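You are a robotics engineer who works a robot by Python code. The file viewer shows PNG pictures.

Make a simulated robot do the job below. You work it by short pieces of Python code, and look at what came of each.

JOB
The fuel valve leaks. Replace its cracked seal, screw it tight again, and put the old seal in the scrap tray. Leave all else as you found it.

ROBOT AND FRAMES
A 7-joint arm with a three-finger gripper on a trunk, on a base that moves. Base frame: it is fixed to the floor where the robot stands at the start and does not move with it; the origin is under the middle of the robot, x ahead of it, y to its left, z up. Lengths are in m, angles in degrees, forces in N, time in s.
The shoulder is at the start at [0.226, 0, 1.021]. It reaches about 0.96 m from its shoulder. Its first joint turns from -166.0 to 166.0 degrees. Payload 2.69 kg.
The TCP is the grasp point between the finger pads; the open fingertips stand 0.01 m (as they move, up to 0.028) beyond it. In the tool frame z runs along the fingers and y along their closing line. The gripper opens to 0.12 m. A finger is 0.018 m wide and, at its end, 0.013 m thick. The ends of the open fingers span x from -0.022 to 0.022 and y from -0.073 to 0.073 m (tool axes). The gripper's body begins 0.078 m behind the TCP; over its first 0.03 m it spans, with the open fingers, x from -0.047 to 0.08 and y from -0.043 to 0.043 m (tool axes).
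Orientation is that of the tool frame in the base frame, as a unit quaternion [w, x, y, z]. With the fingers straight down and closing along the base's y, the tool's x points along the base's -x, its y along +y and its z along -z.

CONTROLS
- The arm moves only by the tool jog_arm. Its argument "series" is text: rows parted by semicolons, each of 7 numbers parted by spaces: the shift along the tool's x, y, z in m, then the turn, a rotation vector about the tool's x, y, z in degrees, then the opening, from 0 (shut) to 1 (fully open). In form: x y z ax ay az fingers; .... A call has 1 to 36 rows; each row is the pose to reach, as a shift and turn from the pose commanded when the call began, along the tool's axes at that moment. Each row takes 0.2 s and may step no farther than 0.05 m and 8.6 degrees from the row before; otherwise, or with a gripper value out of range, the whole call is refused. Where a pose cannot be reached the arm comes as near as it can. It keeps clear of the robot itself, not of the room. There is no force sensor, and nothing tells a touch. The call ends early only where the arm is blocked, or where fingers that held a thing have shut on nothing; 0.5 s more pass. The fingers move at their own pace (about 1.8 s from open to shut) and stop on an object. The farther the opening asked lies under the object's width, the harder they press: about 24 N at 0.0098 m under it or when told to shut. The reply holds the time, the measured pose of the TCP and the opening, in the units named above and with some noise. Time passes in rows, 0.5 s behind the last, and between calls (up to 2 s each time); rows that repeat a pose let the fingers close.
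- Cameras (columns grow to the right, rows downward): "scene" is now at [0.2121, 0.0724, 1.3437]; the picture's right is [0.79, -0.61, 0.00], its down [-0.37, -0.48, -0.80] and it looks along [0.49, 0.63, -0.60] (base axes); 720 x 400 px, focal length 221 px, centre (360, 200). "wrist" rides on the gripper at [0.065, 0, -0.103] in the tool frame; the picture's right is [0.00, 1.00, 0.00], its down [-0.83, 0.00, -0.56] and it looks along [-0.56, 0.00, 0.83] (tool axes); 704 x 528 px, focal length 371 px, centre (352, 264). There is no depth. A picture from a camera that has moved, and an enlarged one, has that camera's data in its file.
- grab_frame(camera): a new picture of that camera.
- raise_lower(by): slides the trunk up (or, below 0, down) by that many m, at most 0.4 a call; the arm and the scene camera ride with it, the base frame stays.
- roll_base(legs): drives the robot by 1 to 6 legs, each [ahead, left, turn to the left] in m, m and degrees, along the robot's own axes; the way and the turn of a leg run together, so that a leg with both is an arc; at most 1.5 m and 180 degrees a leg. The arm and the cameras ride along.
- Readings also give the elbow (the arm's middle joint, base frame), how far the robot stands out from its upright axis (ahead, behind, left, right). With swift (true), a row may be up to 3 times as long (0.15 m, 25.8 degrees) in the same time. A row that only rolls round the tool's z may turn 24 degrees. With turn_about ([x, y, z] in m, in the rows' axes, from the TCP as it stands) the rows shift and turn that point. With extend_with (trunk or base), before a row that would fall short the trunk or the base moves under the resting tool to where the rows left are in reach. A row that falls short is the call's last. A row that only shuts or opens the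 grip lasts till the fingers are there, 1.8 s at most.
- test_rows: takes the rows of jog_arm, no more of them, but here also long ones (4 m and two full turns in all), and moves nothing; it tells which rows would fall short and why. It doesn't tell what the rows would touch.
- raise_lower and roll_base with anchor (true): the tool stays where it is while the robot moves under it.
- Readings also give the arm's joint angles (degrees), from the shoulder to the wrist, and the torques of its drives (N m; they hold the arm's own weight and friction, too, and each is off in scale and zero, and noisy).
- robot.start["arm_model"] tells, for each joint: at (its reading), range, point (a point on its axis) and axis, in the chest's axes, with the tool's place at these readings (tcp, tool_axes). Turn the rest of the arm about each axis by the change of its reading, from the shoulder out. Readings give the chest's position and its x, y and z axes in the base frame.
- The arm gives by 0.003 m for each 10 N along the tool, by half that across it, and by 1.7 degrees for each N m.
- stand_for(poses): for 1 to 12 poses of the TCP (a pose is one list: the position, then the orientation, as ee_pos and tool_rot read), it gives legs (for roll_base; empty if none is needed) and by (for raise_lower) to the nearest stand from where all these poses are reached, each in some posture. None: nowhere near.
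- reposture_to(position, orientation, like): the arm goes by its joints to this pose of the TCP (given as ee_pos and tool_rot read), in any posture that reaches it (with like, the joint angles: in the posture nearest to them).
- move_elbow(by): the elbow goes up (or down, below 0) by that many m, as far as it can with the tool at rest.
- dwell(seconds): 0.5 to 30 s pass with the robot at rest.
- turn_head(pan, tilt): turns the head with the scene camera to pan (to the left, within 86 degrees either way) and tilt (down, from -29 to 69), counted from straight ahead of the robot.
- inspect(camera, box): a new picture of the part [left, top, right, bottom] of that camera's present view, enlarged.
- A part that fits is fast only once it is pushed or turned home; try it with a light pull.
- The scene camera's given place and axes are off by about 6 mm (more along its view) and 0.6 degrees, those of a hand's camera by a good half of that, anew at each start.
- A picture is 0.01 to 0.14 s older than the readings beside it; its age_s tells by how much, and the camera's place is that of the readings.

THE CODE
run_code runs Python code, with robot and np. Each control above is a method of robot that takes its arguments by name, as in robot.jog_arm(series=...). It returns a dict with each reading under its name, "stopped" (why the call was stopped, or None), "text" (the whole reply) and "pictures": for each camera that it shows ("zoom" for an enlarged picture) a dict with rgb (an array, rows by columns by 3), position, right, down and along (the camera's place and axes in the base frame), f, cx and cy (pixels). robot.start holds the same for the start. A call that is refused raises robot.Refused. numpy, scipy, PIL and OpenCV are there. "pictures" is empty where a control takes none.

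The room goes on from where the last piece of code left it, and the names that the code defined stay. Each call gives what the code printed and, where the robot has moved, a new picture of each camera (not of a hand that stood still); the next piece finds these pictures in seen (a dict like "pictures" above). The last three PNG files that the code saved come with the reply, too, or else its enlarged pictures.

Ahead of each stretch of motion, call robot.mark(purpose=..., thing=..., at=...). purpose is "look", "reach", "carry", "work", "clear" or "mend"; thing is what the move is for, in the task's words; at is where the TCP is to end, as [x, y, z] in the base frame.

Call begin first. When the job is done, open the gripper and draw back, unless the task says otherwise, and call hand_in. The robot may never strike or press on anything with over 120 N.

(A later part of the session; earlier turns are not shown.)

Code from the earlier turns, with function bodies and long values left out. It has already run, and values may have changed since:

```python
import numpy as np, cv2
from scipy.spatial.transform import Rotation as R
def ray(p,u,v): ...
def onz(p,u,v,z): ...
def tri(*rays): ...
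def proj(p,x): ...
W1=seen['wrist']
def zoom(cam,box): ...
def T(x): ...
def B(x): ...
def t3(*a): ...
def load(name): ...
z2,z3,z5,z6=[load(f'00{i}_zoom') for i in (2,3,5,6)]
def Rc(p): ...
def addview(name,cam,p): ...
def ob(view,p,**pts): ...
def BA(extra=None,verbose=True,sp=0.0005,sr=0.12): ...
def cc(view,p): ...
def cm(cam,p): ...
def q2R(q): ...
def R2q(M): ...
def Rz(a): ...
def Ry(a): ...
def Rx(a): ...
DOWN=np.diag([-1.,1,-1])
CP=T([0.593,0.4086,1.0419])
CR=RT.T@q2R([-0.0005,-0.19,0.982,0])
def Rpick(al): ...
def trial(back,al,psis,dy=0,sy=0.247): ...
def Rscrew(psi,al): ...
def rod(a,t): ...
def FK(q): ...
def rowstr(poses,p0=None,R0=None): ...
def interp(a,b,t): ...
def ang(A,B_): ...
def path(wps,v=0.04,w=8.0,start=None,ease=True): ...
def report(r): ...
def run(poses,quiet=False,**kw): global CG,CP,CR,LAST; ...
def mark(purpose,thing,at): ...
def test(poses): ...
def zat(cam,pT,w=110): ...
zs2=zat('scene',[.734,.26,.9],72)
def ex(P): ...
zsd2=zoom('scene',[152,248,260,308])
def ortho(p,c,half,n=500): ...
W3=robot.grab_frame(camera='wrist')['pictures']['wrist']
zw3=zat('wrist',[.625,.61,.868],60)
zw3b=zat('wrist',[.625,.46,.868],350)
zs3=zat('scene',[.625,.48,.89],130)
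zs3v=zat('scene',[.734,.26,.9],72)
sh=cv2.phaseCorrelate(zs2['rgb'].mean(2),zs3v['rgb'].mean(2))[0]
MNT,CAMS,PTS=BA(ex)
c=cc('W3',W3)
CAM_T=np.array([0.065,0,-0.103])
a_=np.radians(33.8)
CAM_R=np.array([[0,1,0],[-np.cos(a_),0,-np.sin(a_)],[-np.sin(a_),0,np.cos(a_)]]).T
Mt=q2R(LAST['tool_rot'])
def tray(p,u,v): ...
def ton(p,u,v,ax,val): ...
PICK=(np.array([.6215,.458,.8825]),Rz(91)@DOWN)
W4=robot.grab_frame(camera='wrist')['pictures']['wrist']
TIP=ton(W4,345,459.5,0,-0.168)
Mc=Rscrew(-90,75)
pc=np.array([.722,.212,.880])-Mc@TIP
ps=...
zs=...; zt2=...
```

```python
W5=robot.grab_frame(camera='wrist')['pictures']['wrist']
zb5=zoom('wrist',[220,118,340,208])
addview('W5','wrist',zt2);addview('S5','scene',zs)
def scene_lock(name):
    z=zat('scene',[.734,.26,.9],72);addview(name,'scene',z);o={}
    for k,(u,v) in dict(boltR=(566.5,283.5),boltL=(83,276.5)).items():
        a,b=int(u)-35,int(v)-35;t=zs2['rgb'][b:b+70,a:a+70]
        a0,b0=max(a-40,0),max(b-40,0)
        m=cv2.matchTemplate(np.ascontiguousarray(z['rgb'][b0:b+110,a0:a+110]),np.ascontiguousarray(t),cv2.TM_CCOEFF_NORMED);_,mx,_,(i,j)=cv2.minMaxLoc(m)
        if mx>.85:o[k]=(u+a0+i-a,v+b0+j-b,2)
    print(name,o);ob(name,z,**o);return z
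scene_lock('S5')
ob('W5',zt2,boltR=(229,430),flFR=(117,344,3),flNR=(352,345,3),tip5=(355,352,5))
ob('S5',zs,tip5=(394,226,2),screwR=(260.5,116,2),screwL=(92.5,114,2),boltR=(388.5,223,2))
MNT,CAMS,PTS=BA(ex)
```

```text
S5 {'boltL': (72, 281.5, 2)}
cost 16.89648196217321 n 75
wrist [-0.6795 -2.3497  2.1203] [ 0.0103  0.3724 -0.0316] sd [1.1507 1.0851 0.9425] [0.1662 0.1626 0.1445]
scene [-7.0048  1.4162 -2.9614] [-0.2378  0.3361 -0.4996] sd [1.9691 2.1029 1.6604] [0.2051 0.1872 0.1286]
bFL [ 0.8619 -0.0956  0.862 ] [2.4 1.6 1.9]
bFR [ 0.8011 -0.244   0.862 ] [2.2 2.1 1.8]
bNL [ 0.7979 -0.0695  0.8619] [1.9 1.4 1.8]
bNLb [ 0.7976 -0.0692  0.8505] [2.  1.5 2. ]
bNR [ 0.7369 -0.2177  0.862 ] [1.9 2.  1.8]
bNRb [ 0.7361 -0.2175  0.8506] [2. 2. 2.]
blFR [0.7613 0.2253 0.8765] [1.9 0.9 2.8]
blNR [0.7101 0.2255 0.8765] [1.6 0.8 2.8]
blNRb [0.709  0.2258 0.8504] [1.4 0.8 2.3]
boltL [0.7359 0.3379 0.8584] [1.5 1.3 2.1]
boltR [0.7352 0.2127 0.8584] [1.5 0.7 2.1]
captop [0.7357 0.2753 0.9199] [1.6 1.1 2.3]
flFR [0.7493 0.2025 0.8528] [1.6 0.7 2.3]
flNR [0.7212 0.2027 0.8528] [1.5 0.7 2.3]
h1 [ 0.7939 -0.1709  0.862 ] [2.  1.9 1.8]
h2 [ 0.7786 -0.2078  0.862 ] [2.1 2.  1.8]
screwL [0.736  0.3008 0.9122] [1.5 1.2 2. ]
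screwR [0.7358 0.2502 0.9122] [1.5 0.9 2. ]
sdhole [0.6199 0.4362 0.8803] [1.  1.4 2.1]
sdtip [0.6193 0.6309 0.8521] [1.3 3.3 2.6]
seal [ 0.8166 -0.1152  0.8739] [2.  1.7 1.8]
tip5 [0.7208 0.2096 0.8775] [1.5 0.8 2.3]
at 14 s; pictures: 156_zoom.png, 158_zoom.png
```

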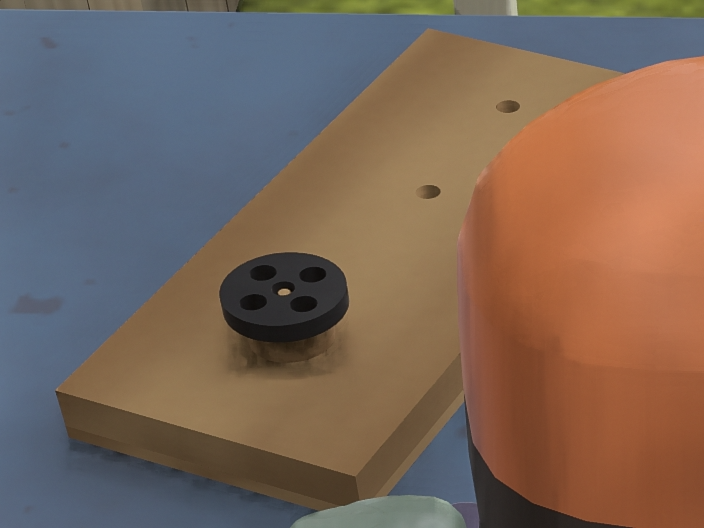

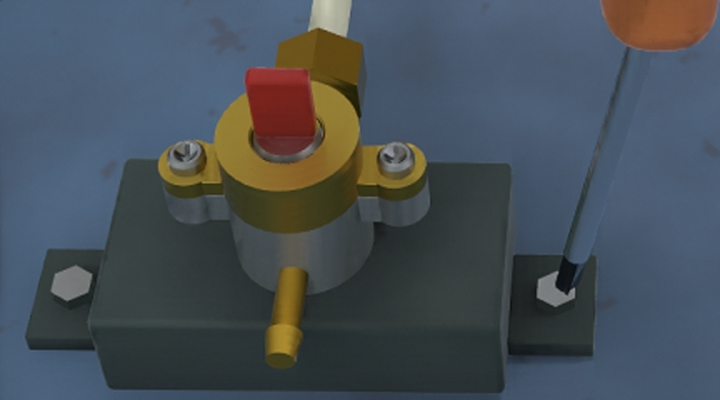

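```python
ob('W5',zb5,seal=(283.5,287.5),h1=(428,191),h2=(508,106),bFR=(430,28),bFL=(56,391),bNL=(356,477),bFLb=(70,436,3))
MNT,CAMS,PTS=BA(ex,verbose=False);print(MNT,{k:T(PTS[k]) for k in('tip5','blNR','flNR','seal','screwR')})
PV=np.array([0.002,0,0.016]);pv0=CP+CR@PV+[0.001,0.014,-0.0115]
def pvpose(al,dy,dz=0):
    M=Rscrew(-90,al);return (pv0+[0,dy,dz]-M@PV,M,0)
ps=path([pvpose(75,0)],v=0.008)
ps+=path([pvpose(75-50*t,0.008*t,0.002*t) for t in np.linspace(0.1,1,10)],start=ps[-1],w=4)
mark('work','screwdriver',ps[-1][0]);run(ps)
a=zat('scene',[.722,.22,.89],90);a=zat('scene',CP,180);a=zoom('wrist',[220,140,480,335])
```

```text
{'wrist': array([-0.0003, -0.0029,  0.0022, -0.0009,  0.0067, -0.0016]), 'scene': array([-0.0078,  0.002 , -0.0023, -0.0034,  0.0068, -0.009 ])} {'tip5': array([0.7201, 0.2097, 0.8784]), 'blNR': array([0.7094, 0.2256, 0.8775]), 'flNR': array([0.7206, 0.2029, 0.8538]), 'seal': array([ 0.8172, -0.115 ,  0.8733]), 'screwR': array([0.7349, 0.2502, 0.9131])}
t 17.9 stopped None cmd [0.7194 0.2059 1.0503] err mm [-0.5 -0.4  0.4] deg [-0.06 -0.08 -0.08] w 0.0321
   q [-87.6, 111.7, 62.1, 118.3, 38.0, 85.6, 49.2] tq [-1.93, 10.66, -9.25, -5.24, -0.69, -0.25, -0.05] trunk 0.015
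at 18 s; pictures: scene, wrist, 161_zoom.png, 163_zoom.png, 164_zoom.png
```

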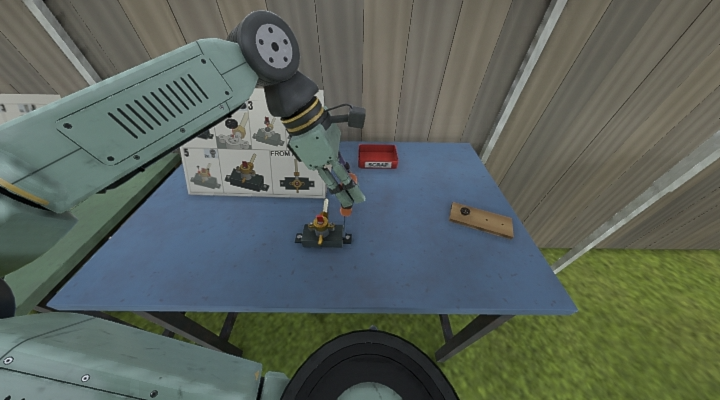

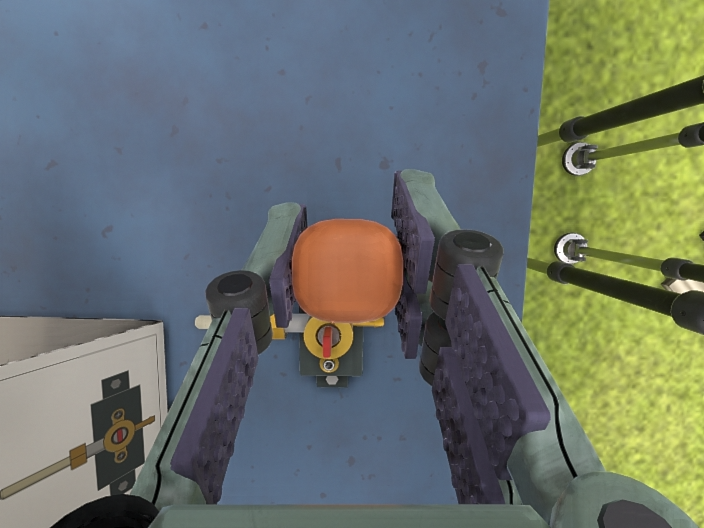

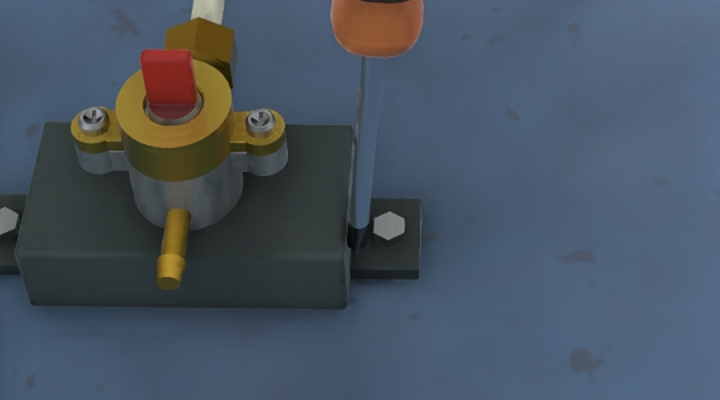

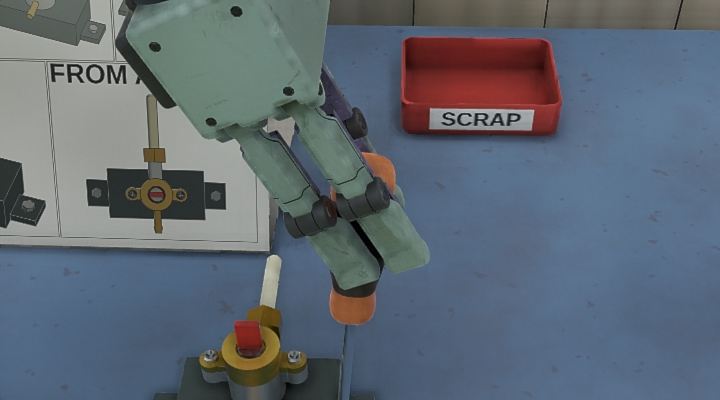

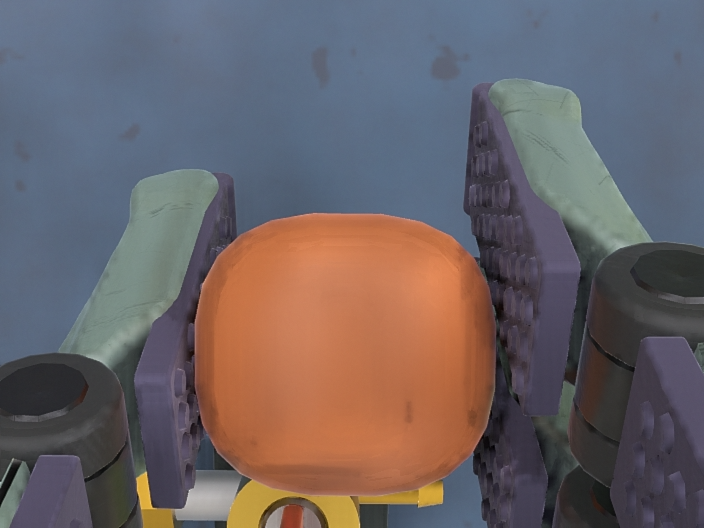

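```python
def onx(p,u,v,x):
    o,d=ray(p,u,v);o=T(o);d=T(d);return o+d*(x-o[0])/d[0]
c1=cm('scene',load('161_zoom'));c2=cm('scene',load('163_zoom'))
print('bolt pred',proj(c1,PTS['boltR']),'obs 389,226')
for n,c,u,v in [('tip',c1,356,250),('bit',c1,361,228),('collar',c1,377,15),('collar',c2,353,303),('butt',c2,371,172)]:
    P=onx(c,u,v,.7195);print(n,P,CR.T@(P-CP))
for n,c,u,v in [('f+ outer',c2,430,263),('f+ inner',c2,388,274),('f- inner',c2,381,278),('f- outer',c2,340,288)]:
    P=onx(c,u,v,.7195-.027);print(n,P,CR.T@(P-CP))
z=load('164_zoom');o,d=tray(z,346,354);print(o+d*0.0337*z['f']/299)
a=zat('scene',CP+[0,0,-.02],80)
```

```text
bolt pred [389.0146 224.3837] obs 389,226
tip [0.7195 0.2224 0.8666] [-0.0926 -0.0001  0.1596]
bit [0.7195 0.2204 0.8784] [-0.0858 -0.0001  0.1497]
collar [0.7195 0.2121 0.9767] [-0.0368 -0.0001  0.0641]
collar [0.7195 0.2119 0.9771] [-0.0363 -0.0001  0.0639]
butt [0.7195 0.2005 1.0682] [ 0.0125 -0.0001 -0.0139]
f+ outer [0.6925 0.1724 1.0357] [0.0242 0.0269 0.0274]
f+ inner [0.6925 0.1922 1.0279] [0.003  0.0269 0.0261]
f- inner [0.6925 0.1956 1.0251] [-0.0013  0.0269  0.0272]
f- outer [0.6925 0.2155 1.0178] [-0.0225  0.0269  0.0254]
[ 0.0014 -0.0008 -0.0066]
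at 18 s; pictures: 167_zoom.png
```

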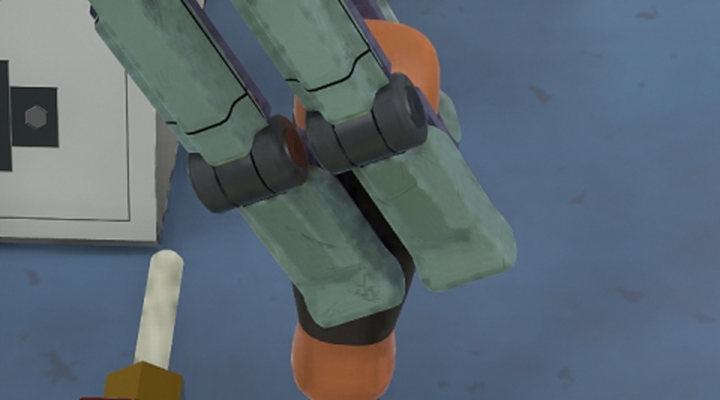

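```python
PV=np.array([-0.001,0,0.001]);pv0=CP+CR@PV
ps=path([pvpose(25-29*t,0.004*t,0.0) for t in np.linspace(0.1,1,10)],w=4)
mark('work','screwdriver',ps[-1][0]);run(ps)
z1=zat('scene',[.722,.22,.89],90);z2_=zat('scene',CP+[0,0,-.03],110);z3_=zoom('wrist',[200,110,500,335])
```

```text
t 20.0 stopped None cmd [0.7194 0.2093 1.0499] err mm [-0.2  0.4  0.4] deg [-0.25 -0.23  0.04] w 0.0321
   q [-74.7, 117.2, 59.2, 119.7, 53.2, 102.8, 34.5] tq [-1.9, 10.38, -8.1, -5.57, -0.02, 0.6, -0.01] trunk 0.015
at 20 s; pictures: scene, wrist, 170_zoom.png, 172_zoom.png, 173_zoom.png
```

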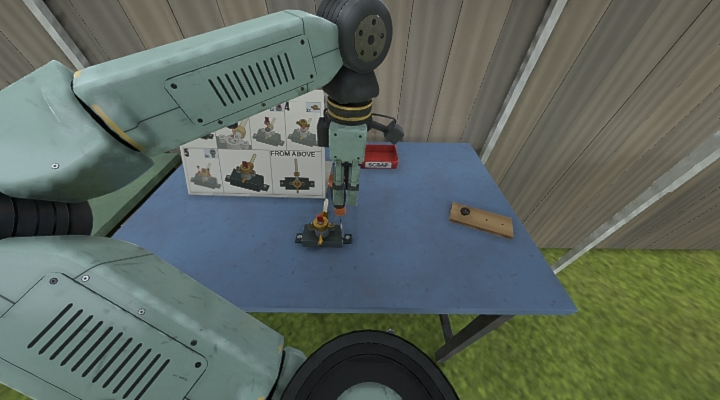

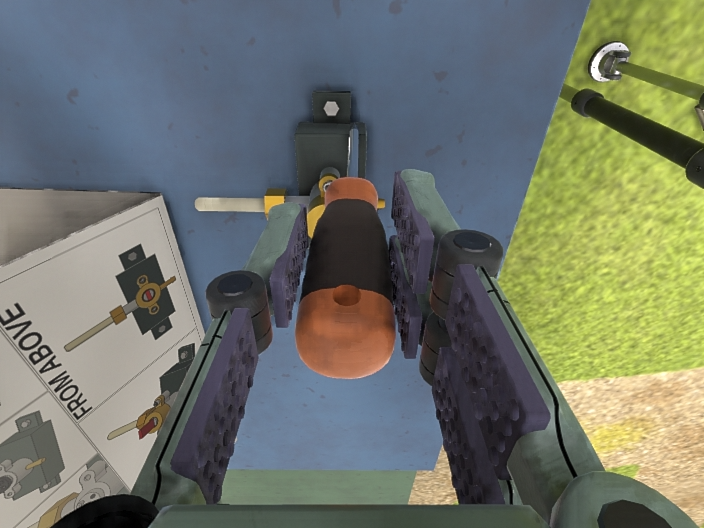

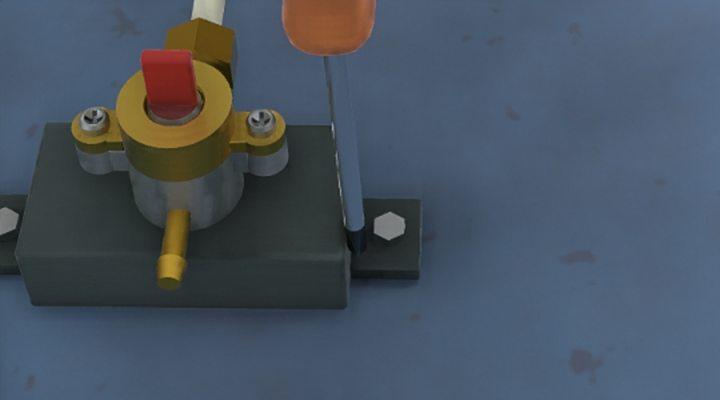

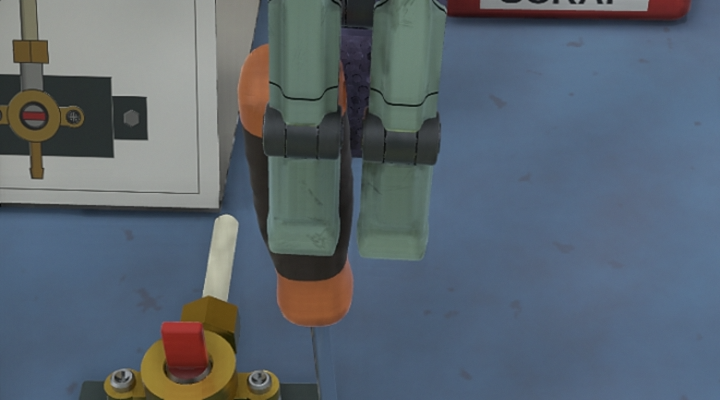

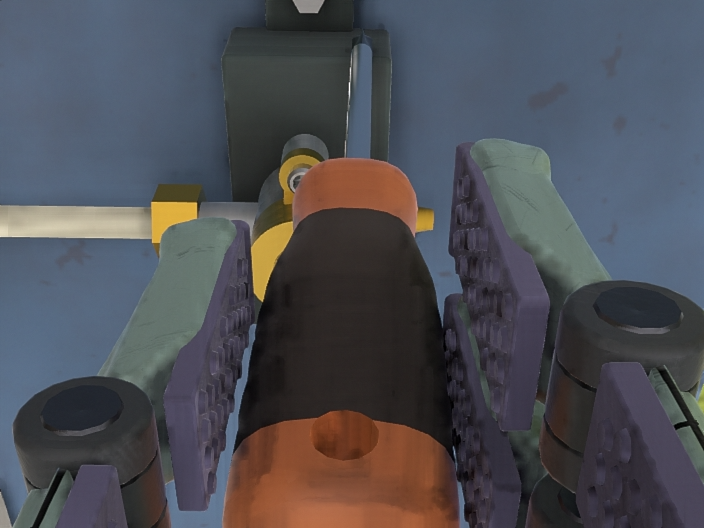

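```python
c1=cm('scene',z1);c2=cm('scene',z2_)
print('bolt pred',proj(c1,PTS['boltR']),'obs 389,226')
for n,c,u,v in [('tip',c1,357,252),('bit',c1,354,228),('collar',c1,328,12),('collar',c2,315,290),('butt',c2,290,85)]:
    P=onx(c,u,v,.7185);print(n,P,CR.T@(P-CP))
W6=robot.grab_frame(camera='wrist')['pictures']['wrist']
o,d=tray(W6,345,337);print(o+d*0.0337*W6['f']/98/(d@CAM_R[:,2]))
o,d=tray(z3_,356,200);print(o+d*0.027*z3_['f']/124/(d@CAM_R[:,2]))
print(ton(z3_,361,40,2,.172))
for u,v,y in [(248,223,-.0165),(200,508,-.0165),(458,146,.0165),(450,250,.0165),(446,297,.0165),(506,427,.0165)]: print(ton(z3_,u,v,1,y))
a=zoom('wrist',[250,190,450,390])
```

```text
bolt pred [389.4309 224.9731] obs 389,226
tip [0.7185 0.2222 0.8672] [-0.      0.0009  0.1831]
bit [0.7185 0.2225 0.8801] [-0.0013  0.0009  0.1703]
collar [0.7185 0.2253 0.9791] [-0.011   0.0009  0.0717]
collar [0.7185 0.225  0.9798] [-0.0107  0.0009  0.0711]
butt [0.7185 0.2276 1.0666] [-0.0194  0.0009 -0.0154]
[-0.0257 -0.0018 -0.0075]
[-0.0102  0.0008  0.0775]
[0.0005 0.0026 0.172 ]
[ 0.0079 -0.0165  0.0265]
[ 0.0008 -0.0165 -0.0304]
[0.0182 0.0165 0.0329]
[-0.0003  0.0165  0.0335]
[-0.0099  0.0165  0.0344]
[ 0.008   0.0165 -0.0254]
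at 20 s; pictures: 176_zoom.png
```

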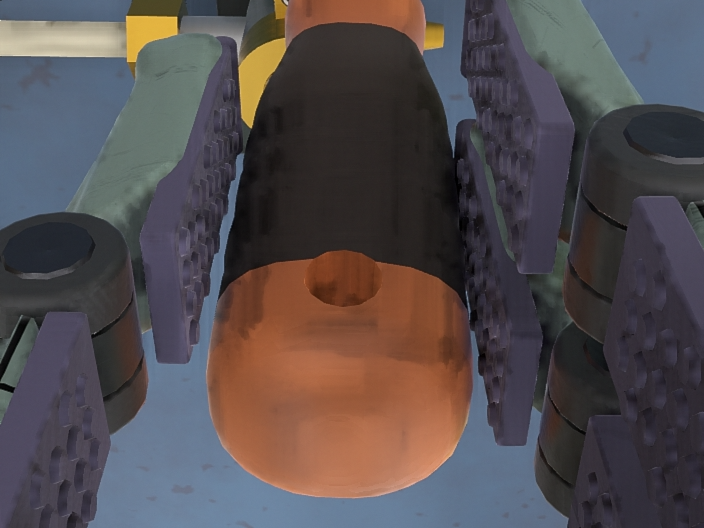

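```python
TIP=np.array([0,0.001,0.183]);HP=np.array([-0.0153,0,0.027])
def at(pt,M,loc,g): return (np.array(pt,float)-M@np.array(loc),M,g)
wp=[(CP+[0,-.004,.004],Rscrew(-90,-2),0),at([.70,.195,.89],Rscrew(-90,12),TIP,0),at([.655,.175,.89],Rscrew(-90,40),TIP,0),at([.635,.168,.88],Rscrew(-90,62),TIP,0),at([.63,.32,.892],Rscrew(-90,75),HP,0)]
ps=path(wp,v=0.03,w=6)
print(np.array([p+M@TIP for p,M,g in ps]))
test(ps+[at([.63,.32,.866],Rscrew(-90,75),HP,0),at([.63,.32,.857],Rscrew(-90,68),HP,0)])
if 'every' in test(ps):
    mark('mend','screwdriver',ps[-1][0]);r=run(ps);print(T(r['elbow']))
    z1=zat('scene',[.63,.3,.88],200);z3_=zoom('wrist',[200,90,500,390])
```

```text
[[0.7172 0.2106 0.8719]
 [0.7097 0.2037 0.8787]
 [0.7021 0.1968 0.8873]
 [0.6933 0.1909 0.8875]
 [0.684  0.1858 0.8855]
 [0.6747 0.1814 0.8852]
 [0.6655 0.1778 0.8866]
 [0.6562 0.1752 0.8895]
 [0.6504 0.1716 0.8862]
 [0.6452 0.169  0.883 ]
 [0.64   0.1677 0.881 ]
 [0.6349 0.1678 0.8796]
 [0.6322 0.1657 0.8732]
 [0.6301 0.1652 0.8686]
 [0.629  0.1654 0.8664]]
every row is in reach
every row is in reach
t 23.5 stopped None cmd [0.63   0.3421 0.9138] err mm [ 0.2 -0.8 -1. ] deg [ 0.24 -0.21  0.12] w 0.0321
   q [-111.5, 58.5, 74.2, 111.8, 36.3, 104.8, 68.6] tq [-1.34, 12.41, -9.06, 3.44, -1.75, -0.58, -0.1] trunk 0.015
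[0.3044 0.4816 0.8423]
at 23 s; pictures: scene, wrist, 181_zoom.png, 182_zoom.png
```

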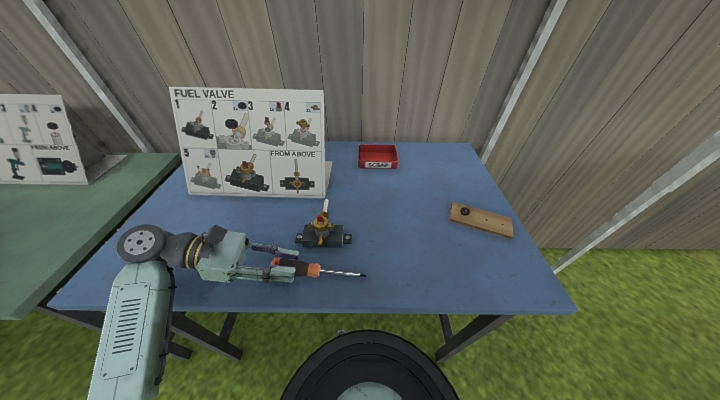

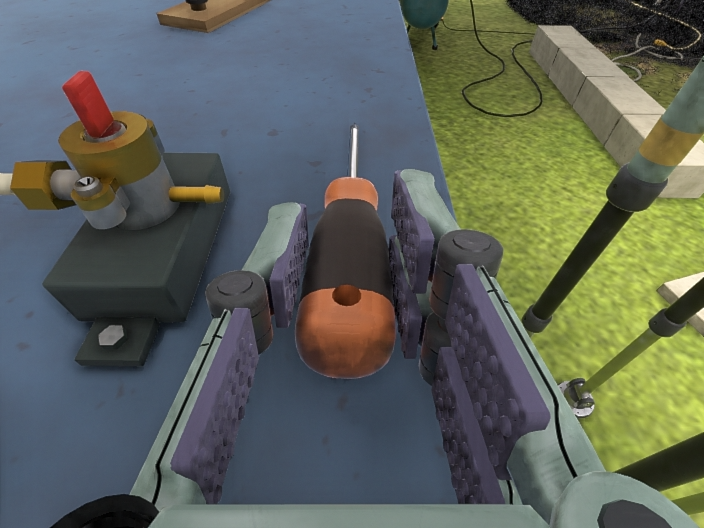

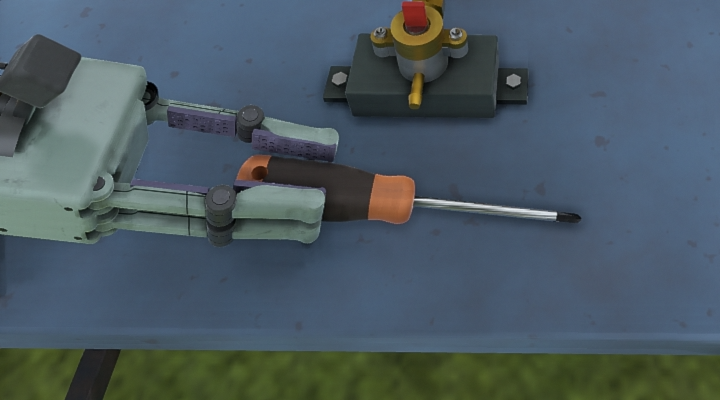

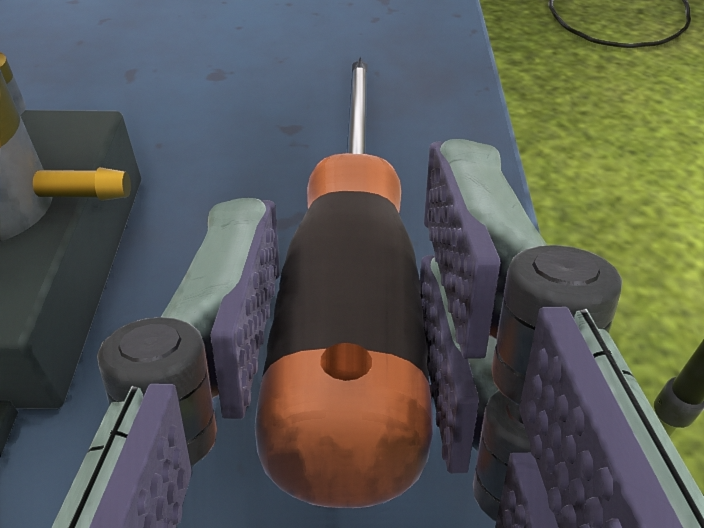

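```python
za=zoom('wrist',[30,60,230,210]);zb=zoom('wrist',[60,290,200,395]);zc=zoom('wrist',[140,0,300,120])
```

```text
at 23 s; pictures: 184_zoom.png, 185_zoom.png, 186_zoom.png
```

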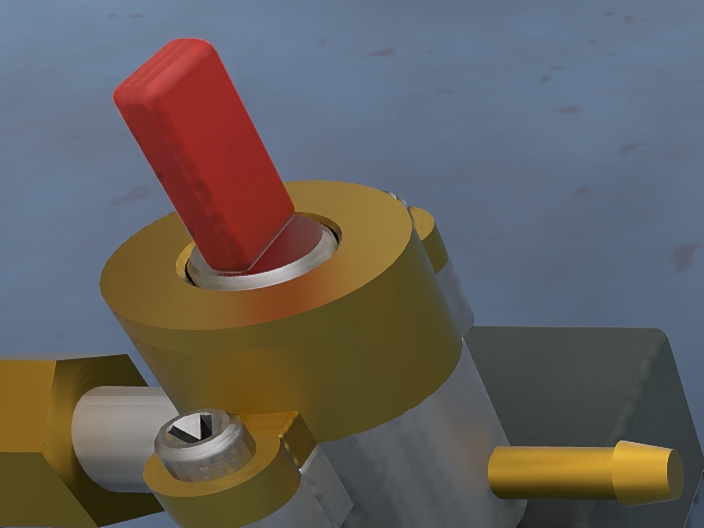

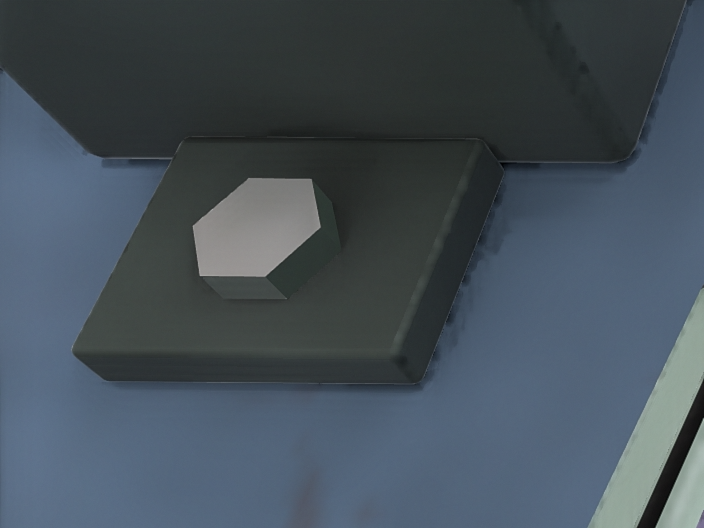

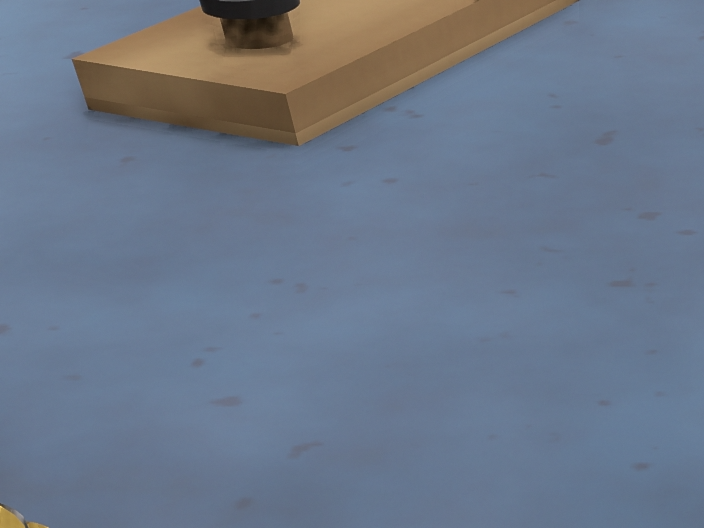

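```python
addview('W7','wrist',za)
ob('W7',za,screwL=(193,429),captop=(259,250,3));ob('W7',zb,boltL=(257,226.5));ob('W7',zc,bFL=(72,60),bNL=(286,94),bNLb=(299,145),bFLb=(88,109,2))
addview('W6','wrist',W6);ob('W6',W6,boltR=(331.6,108.2,.5))
def ex(P): return [(P[k][2]-P['h1'][2])/0.0002 for k in('h2','bFR','bFL','bNR','bNL')]+[(P[a][2]-P[b][2])/s for a,b,s in [('bNRb','bNLb',2e-4),('bFLb','bNLb',2e-4),('screwR','screwL',1e-4),('boltR','boltL',1e-4),('flFR','flNR',1e-4),('blNRb','bNRb',1e-3)]]
MNT,CAMS,PTS=BA(ex)
c=cc('W7',zb)
def ony(p,u,v,y):
    o,d=ray(p,u,v);o=T(o);d=T(d);return o+d*(y-o[1])/d[1]
yl=T(PTS['boltL'])[1]+0.0100
for u,v in [(72,351),(398,354),(105,381),(420,384)]: print(ony(c,u,v,yl))
c=cc('W7',za);xx=T(PTS['screwL'])[0]
for n,u,v in [('levertop',135,100),('levertop2',194,40),('lever bot',228,274)]: print(n,onx(c,u,v,xx))
yy=T(PTS['screwL'])[1]
for n,u,v,dy in [('head bot',195,481,.005),('ear top',185,497,.0078),('ear bot',200,528,.0078)]: print(n,ony(c,u,v,yy+dy))
```

```text
cost 19.6547552603197 n 90
wrist [-0.1493 -3.2922  2.0602] [-0.0514  0.4045 -0.102 ] sd [0.8466 0.7484 0.6402] [0.1114 0.1109 0.1092]
scene [-7.8604  2.234  -1.9533] [-0.2052  0.3902 -0.5365] sd [1.6711 1.8022 1.3716] [0.1793 0.1679 0.109 ]
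bFL [ 0.8624 -0.0952  0.8615] [1.6 1.  1.1]
bFLb [ 0.8625 -0.0954  0.8498] [1.8 1.3 1.2]
bFR [ 0.8011 -0.2436  0.8616] [1.7 1.4 1.2]
bNL [ 0.7979 -0.0688  0.8615] [1.3 0.9 1.1]
bNLb [ 0.7978 -0.0687  0.8498] [1.4 0.9 1.2]
bNR [ 0.7371 -0.2173  0.8616] [1.5 1.4 1.1]
bNRb [ 0.7364 -0.2172  0.8499] [1.5 1.4 1.2]
blFR [0.7596 0.2255 0.8782] [1.3 0.8 2.3]
blNR [0.7095 0.2255 0.8759] [1.5 0.7 3.7]
blNRb [0.7085 0.2258 0.8499] [1.  0.7 1.5]
boltL [0.7345 0.3374 0.8595] [0.8 0.7 0.8]
boltR [0.734  0.2129 0.8595] [0.8 0.5 0.8]
captop [0.7345 0.2752 0.9206] [0.8 0.6 0.8]
flFR [0.748  0.2028 0.854 ] [0.9 0.5 1.1]
flNR [0.7201 0.2029 0.854 ] [0.8 0.5 1.1]
h1 [ 0.794  -0.1704  0.8616] [1.5 1.2 1.1]
h2 [ 0.7787 -0.2074  0.8616] [1.5 1.3 1.1]
screwL [0.7345 0.3004 0.9132] [0.8 0.7 0.7]
screwR [0.7344 0.2501 0.9132] [0.8 0.6 0.7]
sdhole [0.6194 0.4354 0.8809] [0.8 1.  1.6]
sdtip [0.6185 0.6287 0.8531] [1.2 2.5 2.1]
seal [ 0.8169 -0.1147  0.8734] [1.5 1.1 1.1]
tip5 [0.7197 0.2097 0.8785] [0.9 0.6 1.5]
[0.7475 0.3474 0.856 ]
[0.7202 0.3474 0.8557]
[0.7478 0.3474 0.8504]
[0.7207 0.3474 0.85  ]
levertop [0.7345 0.2816 0.9411]
levertop2 [0.7345 0.2678 0.9416]
lever bot [0.7345 0.2823 0.9216]
head bot [0.7337 0.3054 0.91  ]
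ear top [0.7334 0.3082 0.91  ]
ear bot [0.7341 0.3082 0.9056]
at 23 s; pictures: none, as the robot has not moved
```

```python
a=at([.63,.32,.867],Rscrew(-90,75),HP,0)
b=at([.6297,.314,.8522],Rscrew(-90.5,68),[-.022,0,.027],.40)
mark('mend','screwdriver',b[0])
ps=path([a],v=0.008)+[(a[0],a[1],.40)]
ps+=path([b],start=ps[-1],v=0.006,w=3)
r=run(ps);print(T(r['elbow']))
z1=zat('scene',[.63,.3,.88],200);z3_=zoom('wrist',[200,20,500,390])
```

```text
t 26.4 stopped None cmd [0.6298 0.3308 0.8827] err mm [-1.2 -0.2 -0. ] deg [-0.21 -0.14  0.05] w 0.0485
   q [-113.1, 61.3, 79.0, 114.7, 41.6, 102.8, 72.7] tq [-1.34, 12.55, -9.58, 3.24, -1.56, -0.43, -0.13] trunk 0.015
[0.2931 0.4856 0.858 ]
at 26 s; pictures: scene, wrist, 189_zoom.png, 190_zoom.png
```

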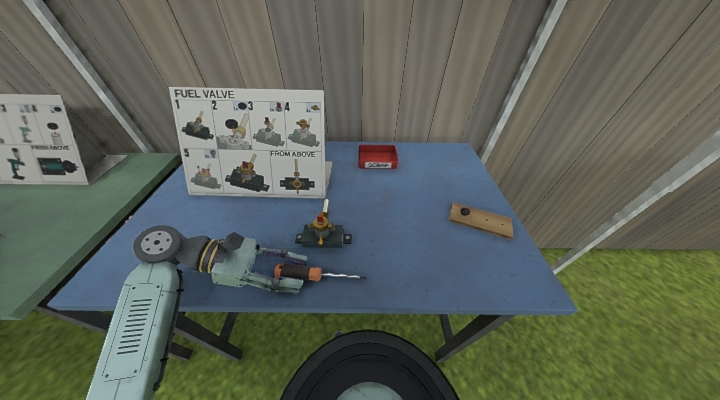

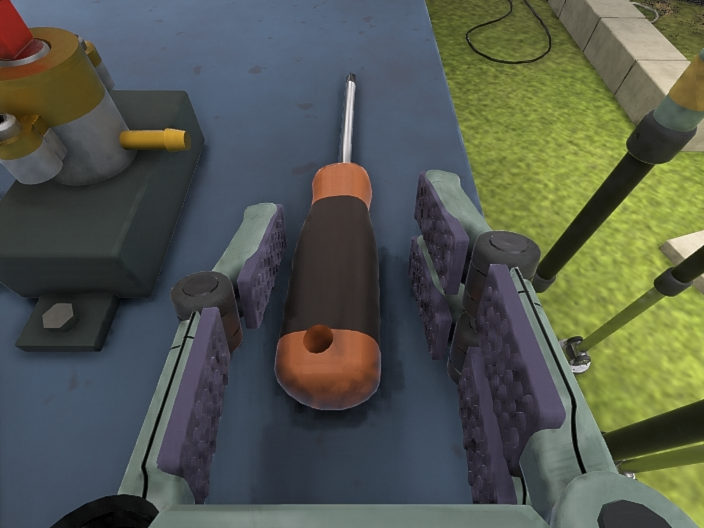

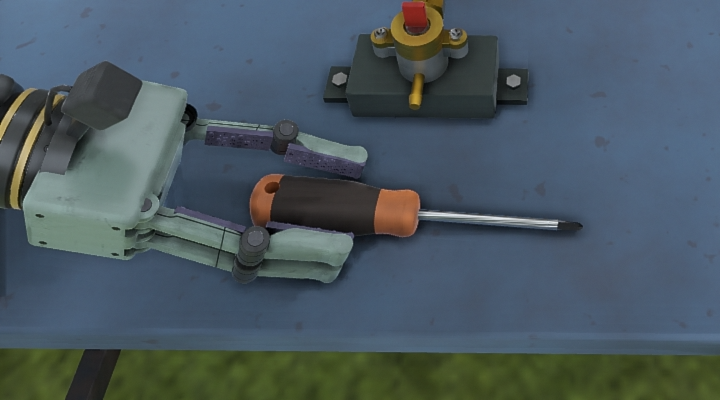

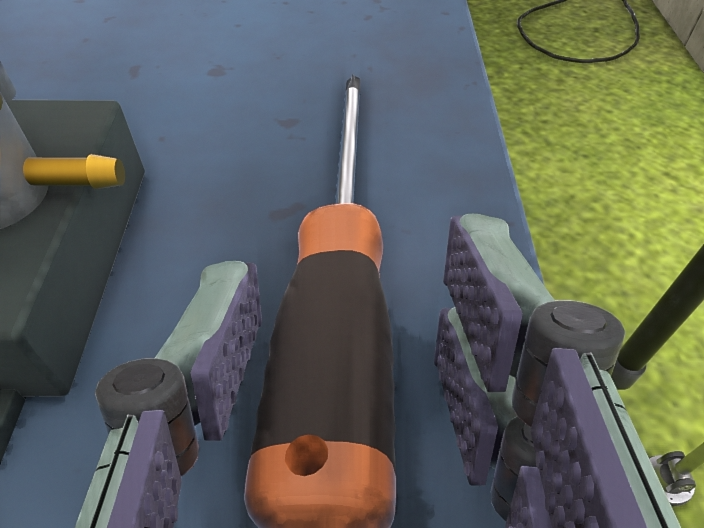

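```python
b=at([.6318,.314,.8518],Rscrew(-91.7,68),[-.022,0,.027],.37)
mark('mend','screwdriver',b[0])
r=run([b,(b[0],b[1],0)])
z1=zat('scene',[.63,.28,.88],130);z3_=zoom('wrist',[200,20,500,420])
```

```text
t 27.3 stopped None cmd [0.6323 0.3308 0.8823] err mm [ 1.1 -0.3 -1.1] deg [-0.04  0.01  0.04] w 0.0326
   q [-111.8, 61.7, 78.8, 113.9, 41.7, 103.4, 73.1] tq [-2.02, 11.23, -8.86, 2.99, -1.64, -0.39, -0.05] trunk 0.015
at 27 s; pictures: scene, wrist, 194_zoom.png, 195_zoom.png
```

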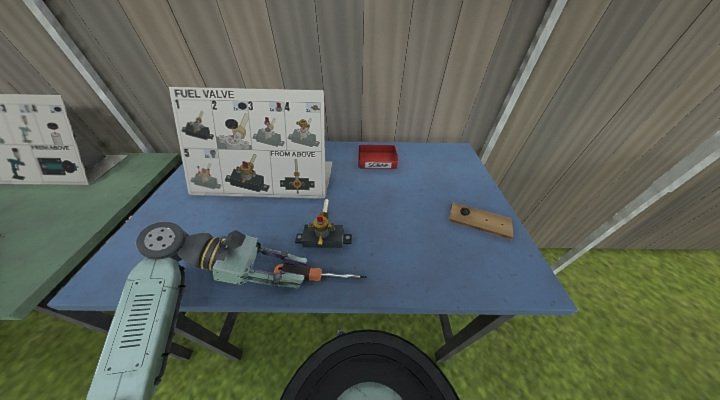

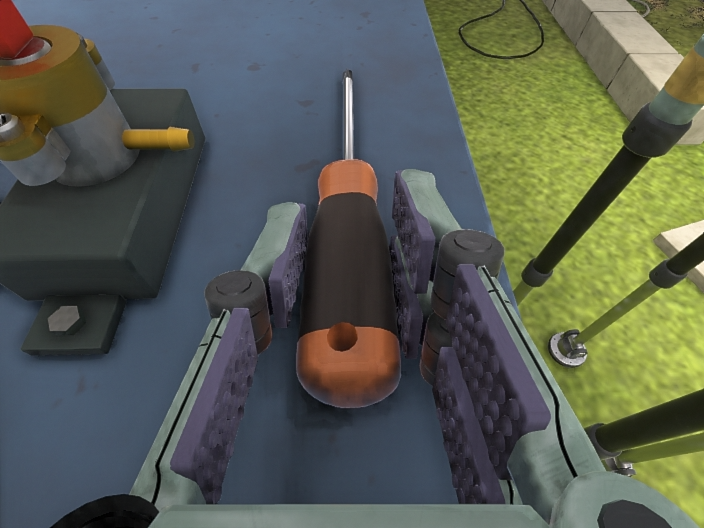

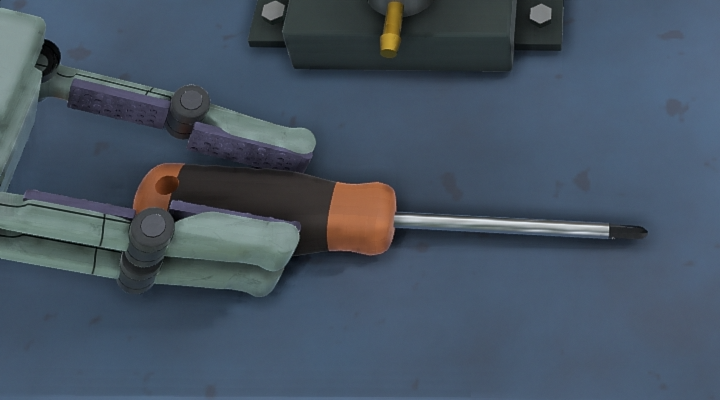

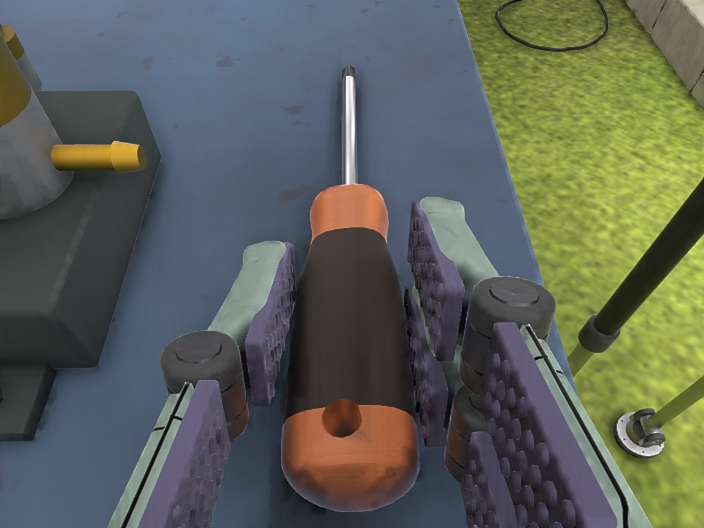

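```python
def tool_of(p):
    # tool pose (base frame) that belongs to a wrist picture
    M=Rc(p)@CAM_R.T;return np.array(p['position'])-M@CAM_T,M
def tri_tool(zw,uw,zs,us):
    x,e=tri(ray(cm('wrist',zw),*uw),ray(cm('scene',zs),*us));o,M=tool_of(zw);return M.T@(x-o),T(x),np.round(e[0],4)
print(tri_tool(z3_,(348,67),z1,(648,233)))
print(tri_tool(z3_,(349,212),z1,(377,219)))
print(tri_tool(z3_,(350,447),z1,(163,203)))
```

```text
(array([ 0.0369, -0.0012,  0.1641]), array([0.6299, 0.1646, 0.855 ]), np.float64(0.0008))
(array([0.0043, 0.0003, 0.0593]), array([0.6312, 0.2739, 0.864 ]), np.float64(0.0015))
(array([-0.0208,  0.0006, -0.0221]), array([0.6331, 0.3588, 0.8711]), np.float64(0.0012))
at 27 s; pictures: none, as the robot has not moved
```

```python
TIP=np.array([0.0369,-0.001,0.1641])
M0=Rscrew(-90,0)
wp=[(CP+[0,0.005,.035],Rscrew(-91,66),0),at([.645,.28,.89],Rscrew(-90,30),TIP,0),at([.68,.338,.882],Rscrew(-90,8),TIP,0),at([.7205,.333,.869],M0,TIP,0)]
ps=path(wp,v=0.035,w=7)
ps+=path([([ps[-1][0][0],.3255,1.039],M0,0)],start=ps[-1],v=0.008)
print(np.array([p+M@TIP for p,M,g in ps]))
if 'every' in test(ps):
    mark('work','screwdriver',ps[-1][0]);r=run(ps)
    z1=zat('scene',[.72,.31,.93],130);z3_=zoom('wrist',[200,60,500,420])
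```

```text
[[0.6293 0.1676 0.8683]
 [0.6315 0.1766 0.8838]
 [0.6341 0.1925 0.883 ]
 [0.6367 0.2103 0.8829]
 [0.6393 0.23   0.8837]
 [0.6419 0.2515 0.8857]
 [0.6444 0.2746 0.889 ]
 [0.6529 0.2919 0.8864]
 [0.6631 0.3084 0.8832]
 [0.6733 0.3259 0.8819]
 [0.689  0.3368 0.8789]
 [0.71   0.3342 0.8721]
 [0.7205 0.333  0.869 ]
 [0.7205 0.3291 0.8695]
 [0.7205 0.3213 0.8706]
 [0.7205 0.3135 0.8716]
 [0.7205 0.3057 0.8726]
 [0.7205 0.2979 0.8737]
 [0.7205 0.2917 0.8745]
 [0.7205 0.2886 0.8749]]
every row is in reach
t 31.7 stopped None cmd [0.7195 0.3255 1.039 ] err mm [-0.3  0.6 -2. ] deg [ 0.26 -0.38 -0.04] w 0.0316
   q [-89.6, 112.1, 61.8, 116.2, 57.4, 103.0, 54.2] tq [-1.68, 10.61, -9.58, -4.54, -0.61, -0.23, 0.01] trunk 0.015
at 32 s; pictures: scene, wrist, 200_zoom.png, 201_zoom.png
```

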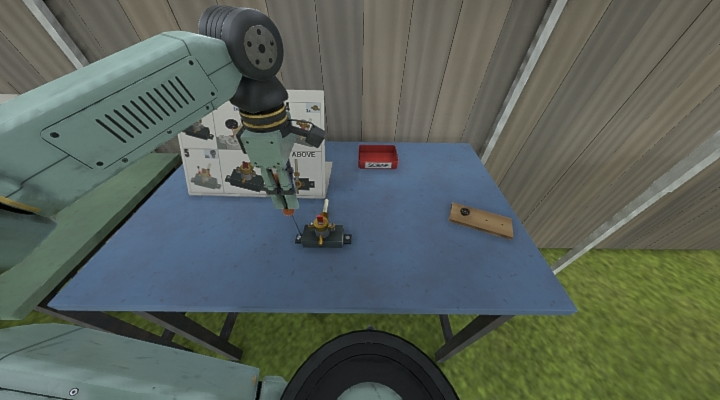

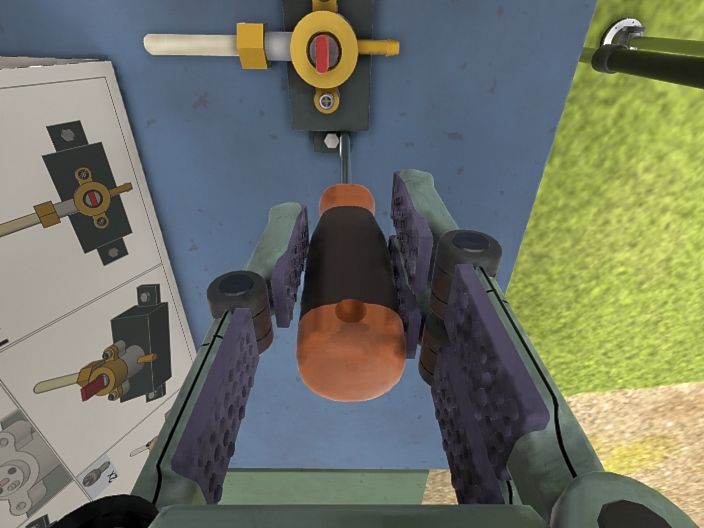

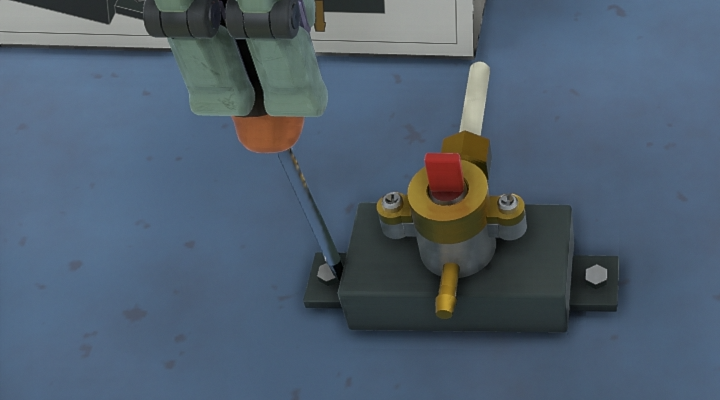

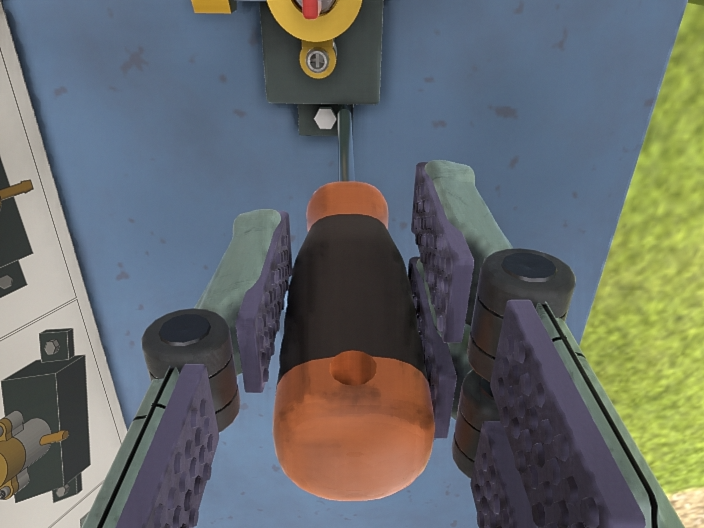

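```python
print(tri_tool(z3_,(348,212),z1,(268,122)))
W8=robot.grab_frame(camera='wrist')['pictures']['wrist']
o,d=tray(W8,351,355);print(o+d*0.0337*W8['f']/109/(d@CAM_R[:,2]))
z=load('195_zoom');o,d=tray(z,350,450);print('before',o+d*0.0337*z['f']/138/(d@CAM_R[:,2]))
za=zoom('wrist',[260,0,400,160]);zb=zoom('wrist',[270,170,430,400]);zc=zat('scene',CP+[0,0,-.01],100)
```

```text
(array([-0.0106, -0.0013,  0.0642]), array([0.723 , 0.3367, 0.974 ]), np.float64(0.0016))
[-0.0207  0.0004 -0.0198]
before [-0.026  -0.0004 -0.0174]
at 32 s; pictures: 204_zoom.png, 205_zoom.png, 207_zoom.png
```

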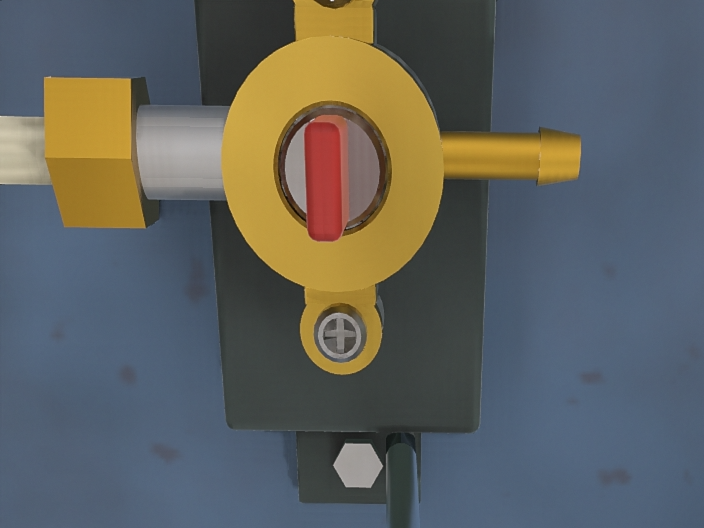

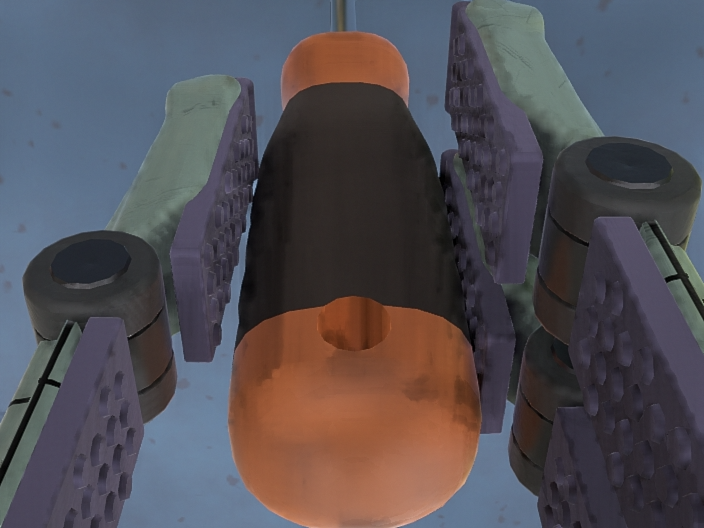

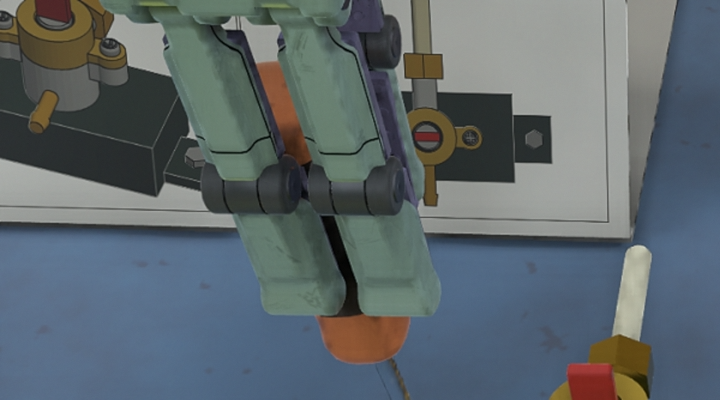

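```python
addview('W8','wrist',za);ob('W8',za,screwL=(339.5,336.5),boltL=(358,465),captop=(332.5,170,2))
TIP=ton(za,402,440,2,0.171)+[0.0007,0,0];print(TIP)
def setdrv(tip,butt):
    global TIP,RD
    TIP=np.array(tip);z=TIP-np.array(butt);z/=np.linalg.norm(z);x=np.array([1.,0,0]);x-=z*(x@z);x/=np.linalg.norm(x);RD=np.array([x,np.cross(z,x),z]).T
setdrv(TIP,[-0.0155,0.0004,-0.022])
def dpose(pt,psi): return at(pt,Rscrew(psi,0)@RD.T,TIP,0)
SL=T(PTS['screwL']);SR=T(PTS['screwR'])
ps=path([(CP+[0,.005,.008],CR,0),dpose([.725,.325,.922],-125),dpose(SL+[0,0.002,.011],-172),dpose(SL+[0,0,.007],-180)],v=0.02,w=8)
print(np.array([p+M@TIP for p,M,g in ps]))
if 'every' in test(ps):
    mark('carry','screwdriver to the left screw',ps[-1][0]);r=run(ps)
    zs=zat('scene',SL+[0,0,.004],60);zw=zat('wrist',SL+[0,0,.004],48)
```

```text
[-0.0025 -0.0033  0.171 ]
[[0.7228 0.3329 0.8758]
 [0.7228 0.3315 0.8855]
 [0.7231 0.33   0.8952]
 [0.7236 0.3283 0.9048]
 [0.7243 0.3265 0.9145]
 [0.7255 0.3243 0.9221]
 [0.7274 0.321  0.9224]
 [0.7292 0.3176 0.9228]
 [0.7308 0.3141 0.9231]
 [0.7322 0.3104 0.9235]
 [0.7334 0.3067 0.9239]
 [0.7344 0.3029 0.9242]
 [0.7345 0.3012 0.9217]
 [0.7345 0.3004 0.9202]]
every row is in reach
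t 34.9 stopped None cmd [0.7205 0.3004 1.0907] err mm [ 0.  -0.6 -0.7] deg [-0.1   0.04  0.21] w 0.0316
   q [-84.2, 111.5, 53.1, 113.1, 56.8, 109.7, 137.7] tq [-1.59, 11.28, -8.98, -4.4, 0.01, 0.09, -0.08] trunk 0.015
at 35 s; pictures: scene, wrist, 211_zoom.png, 213_zoom.png
```

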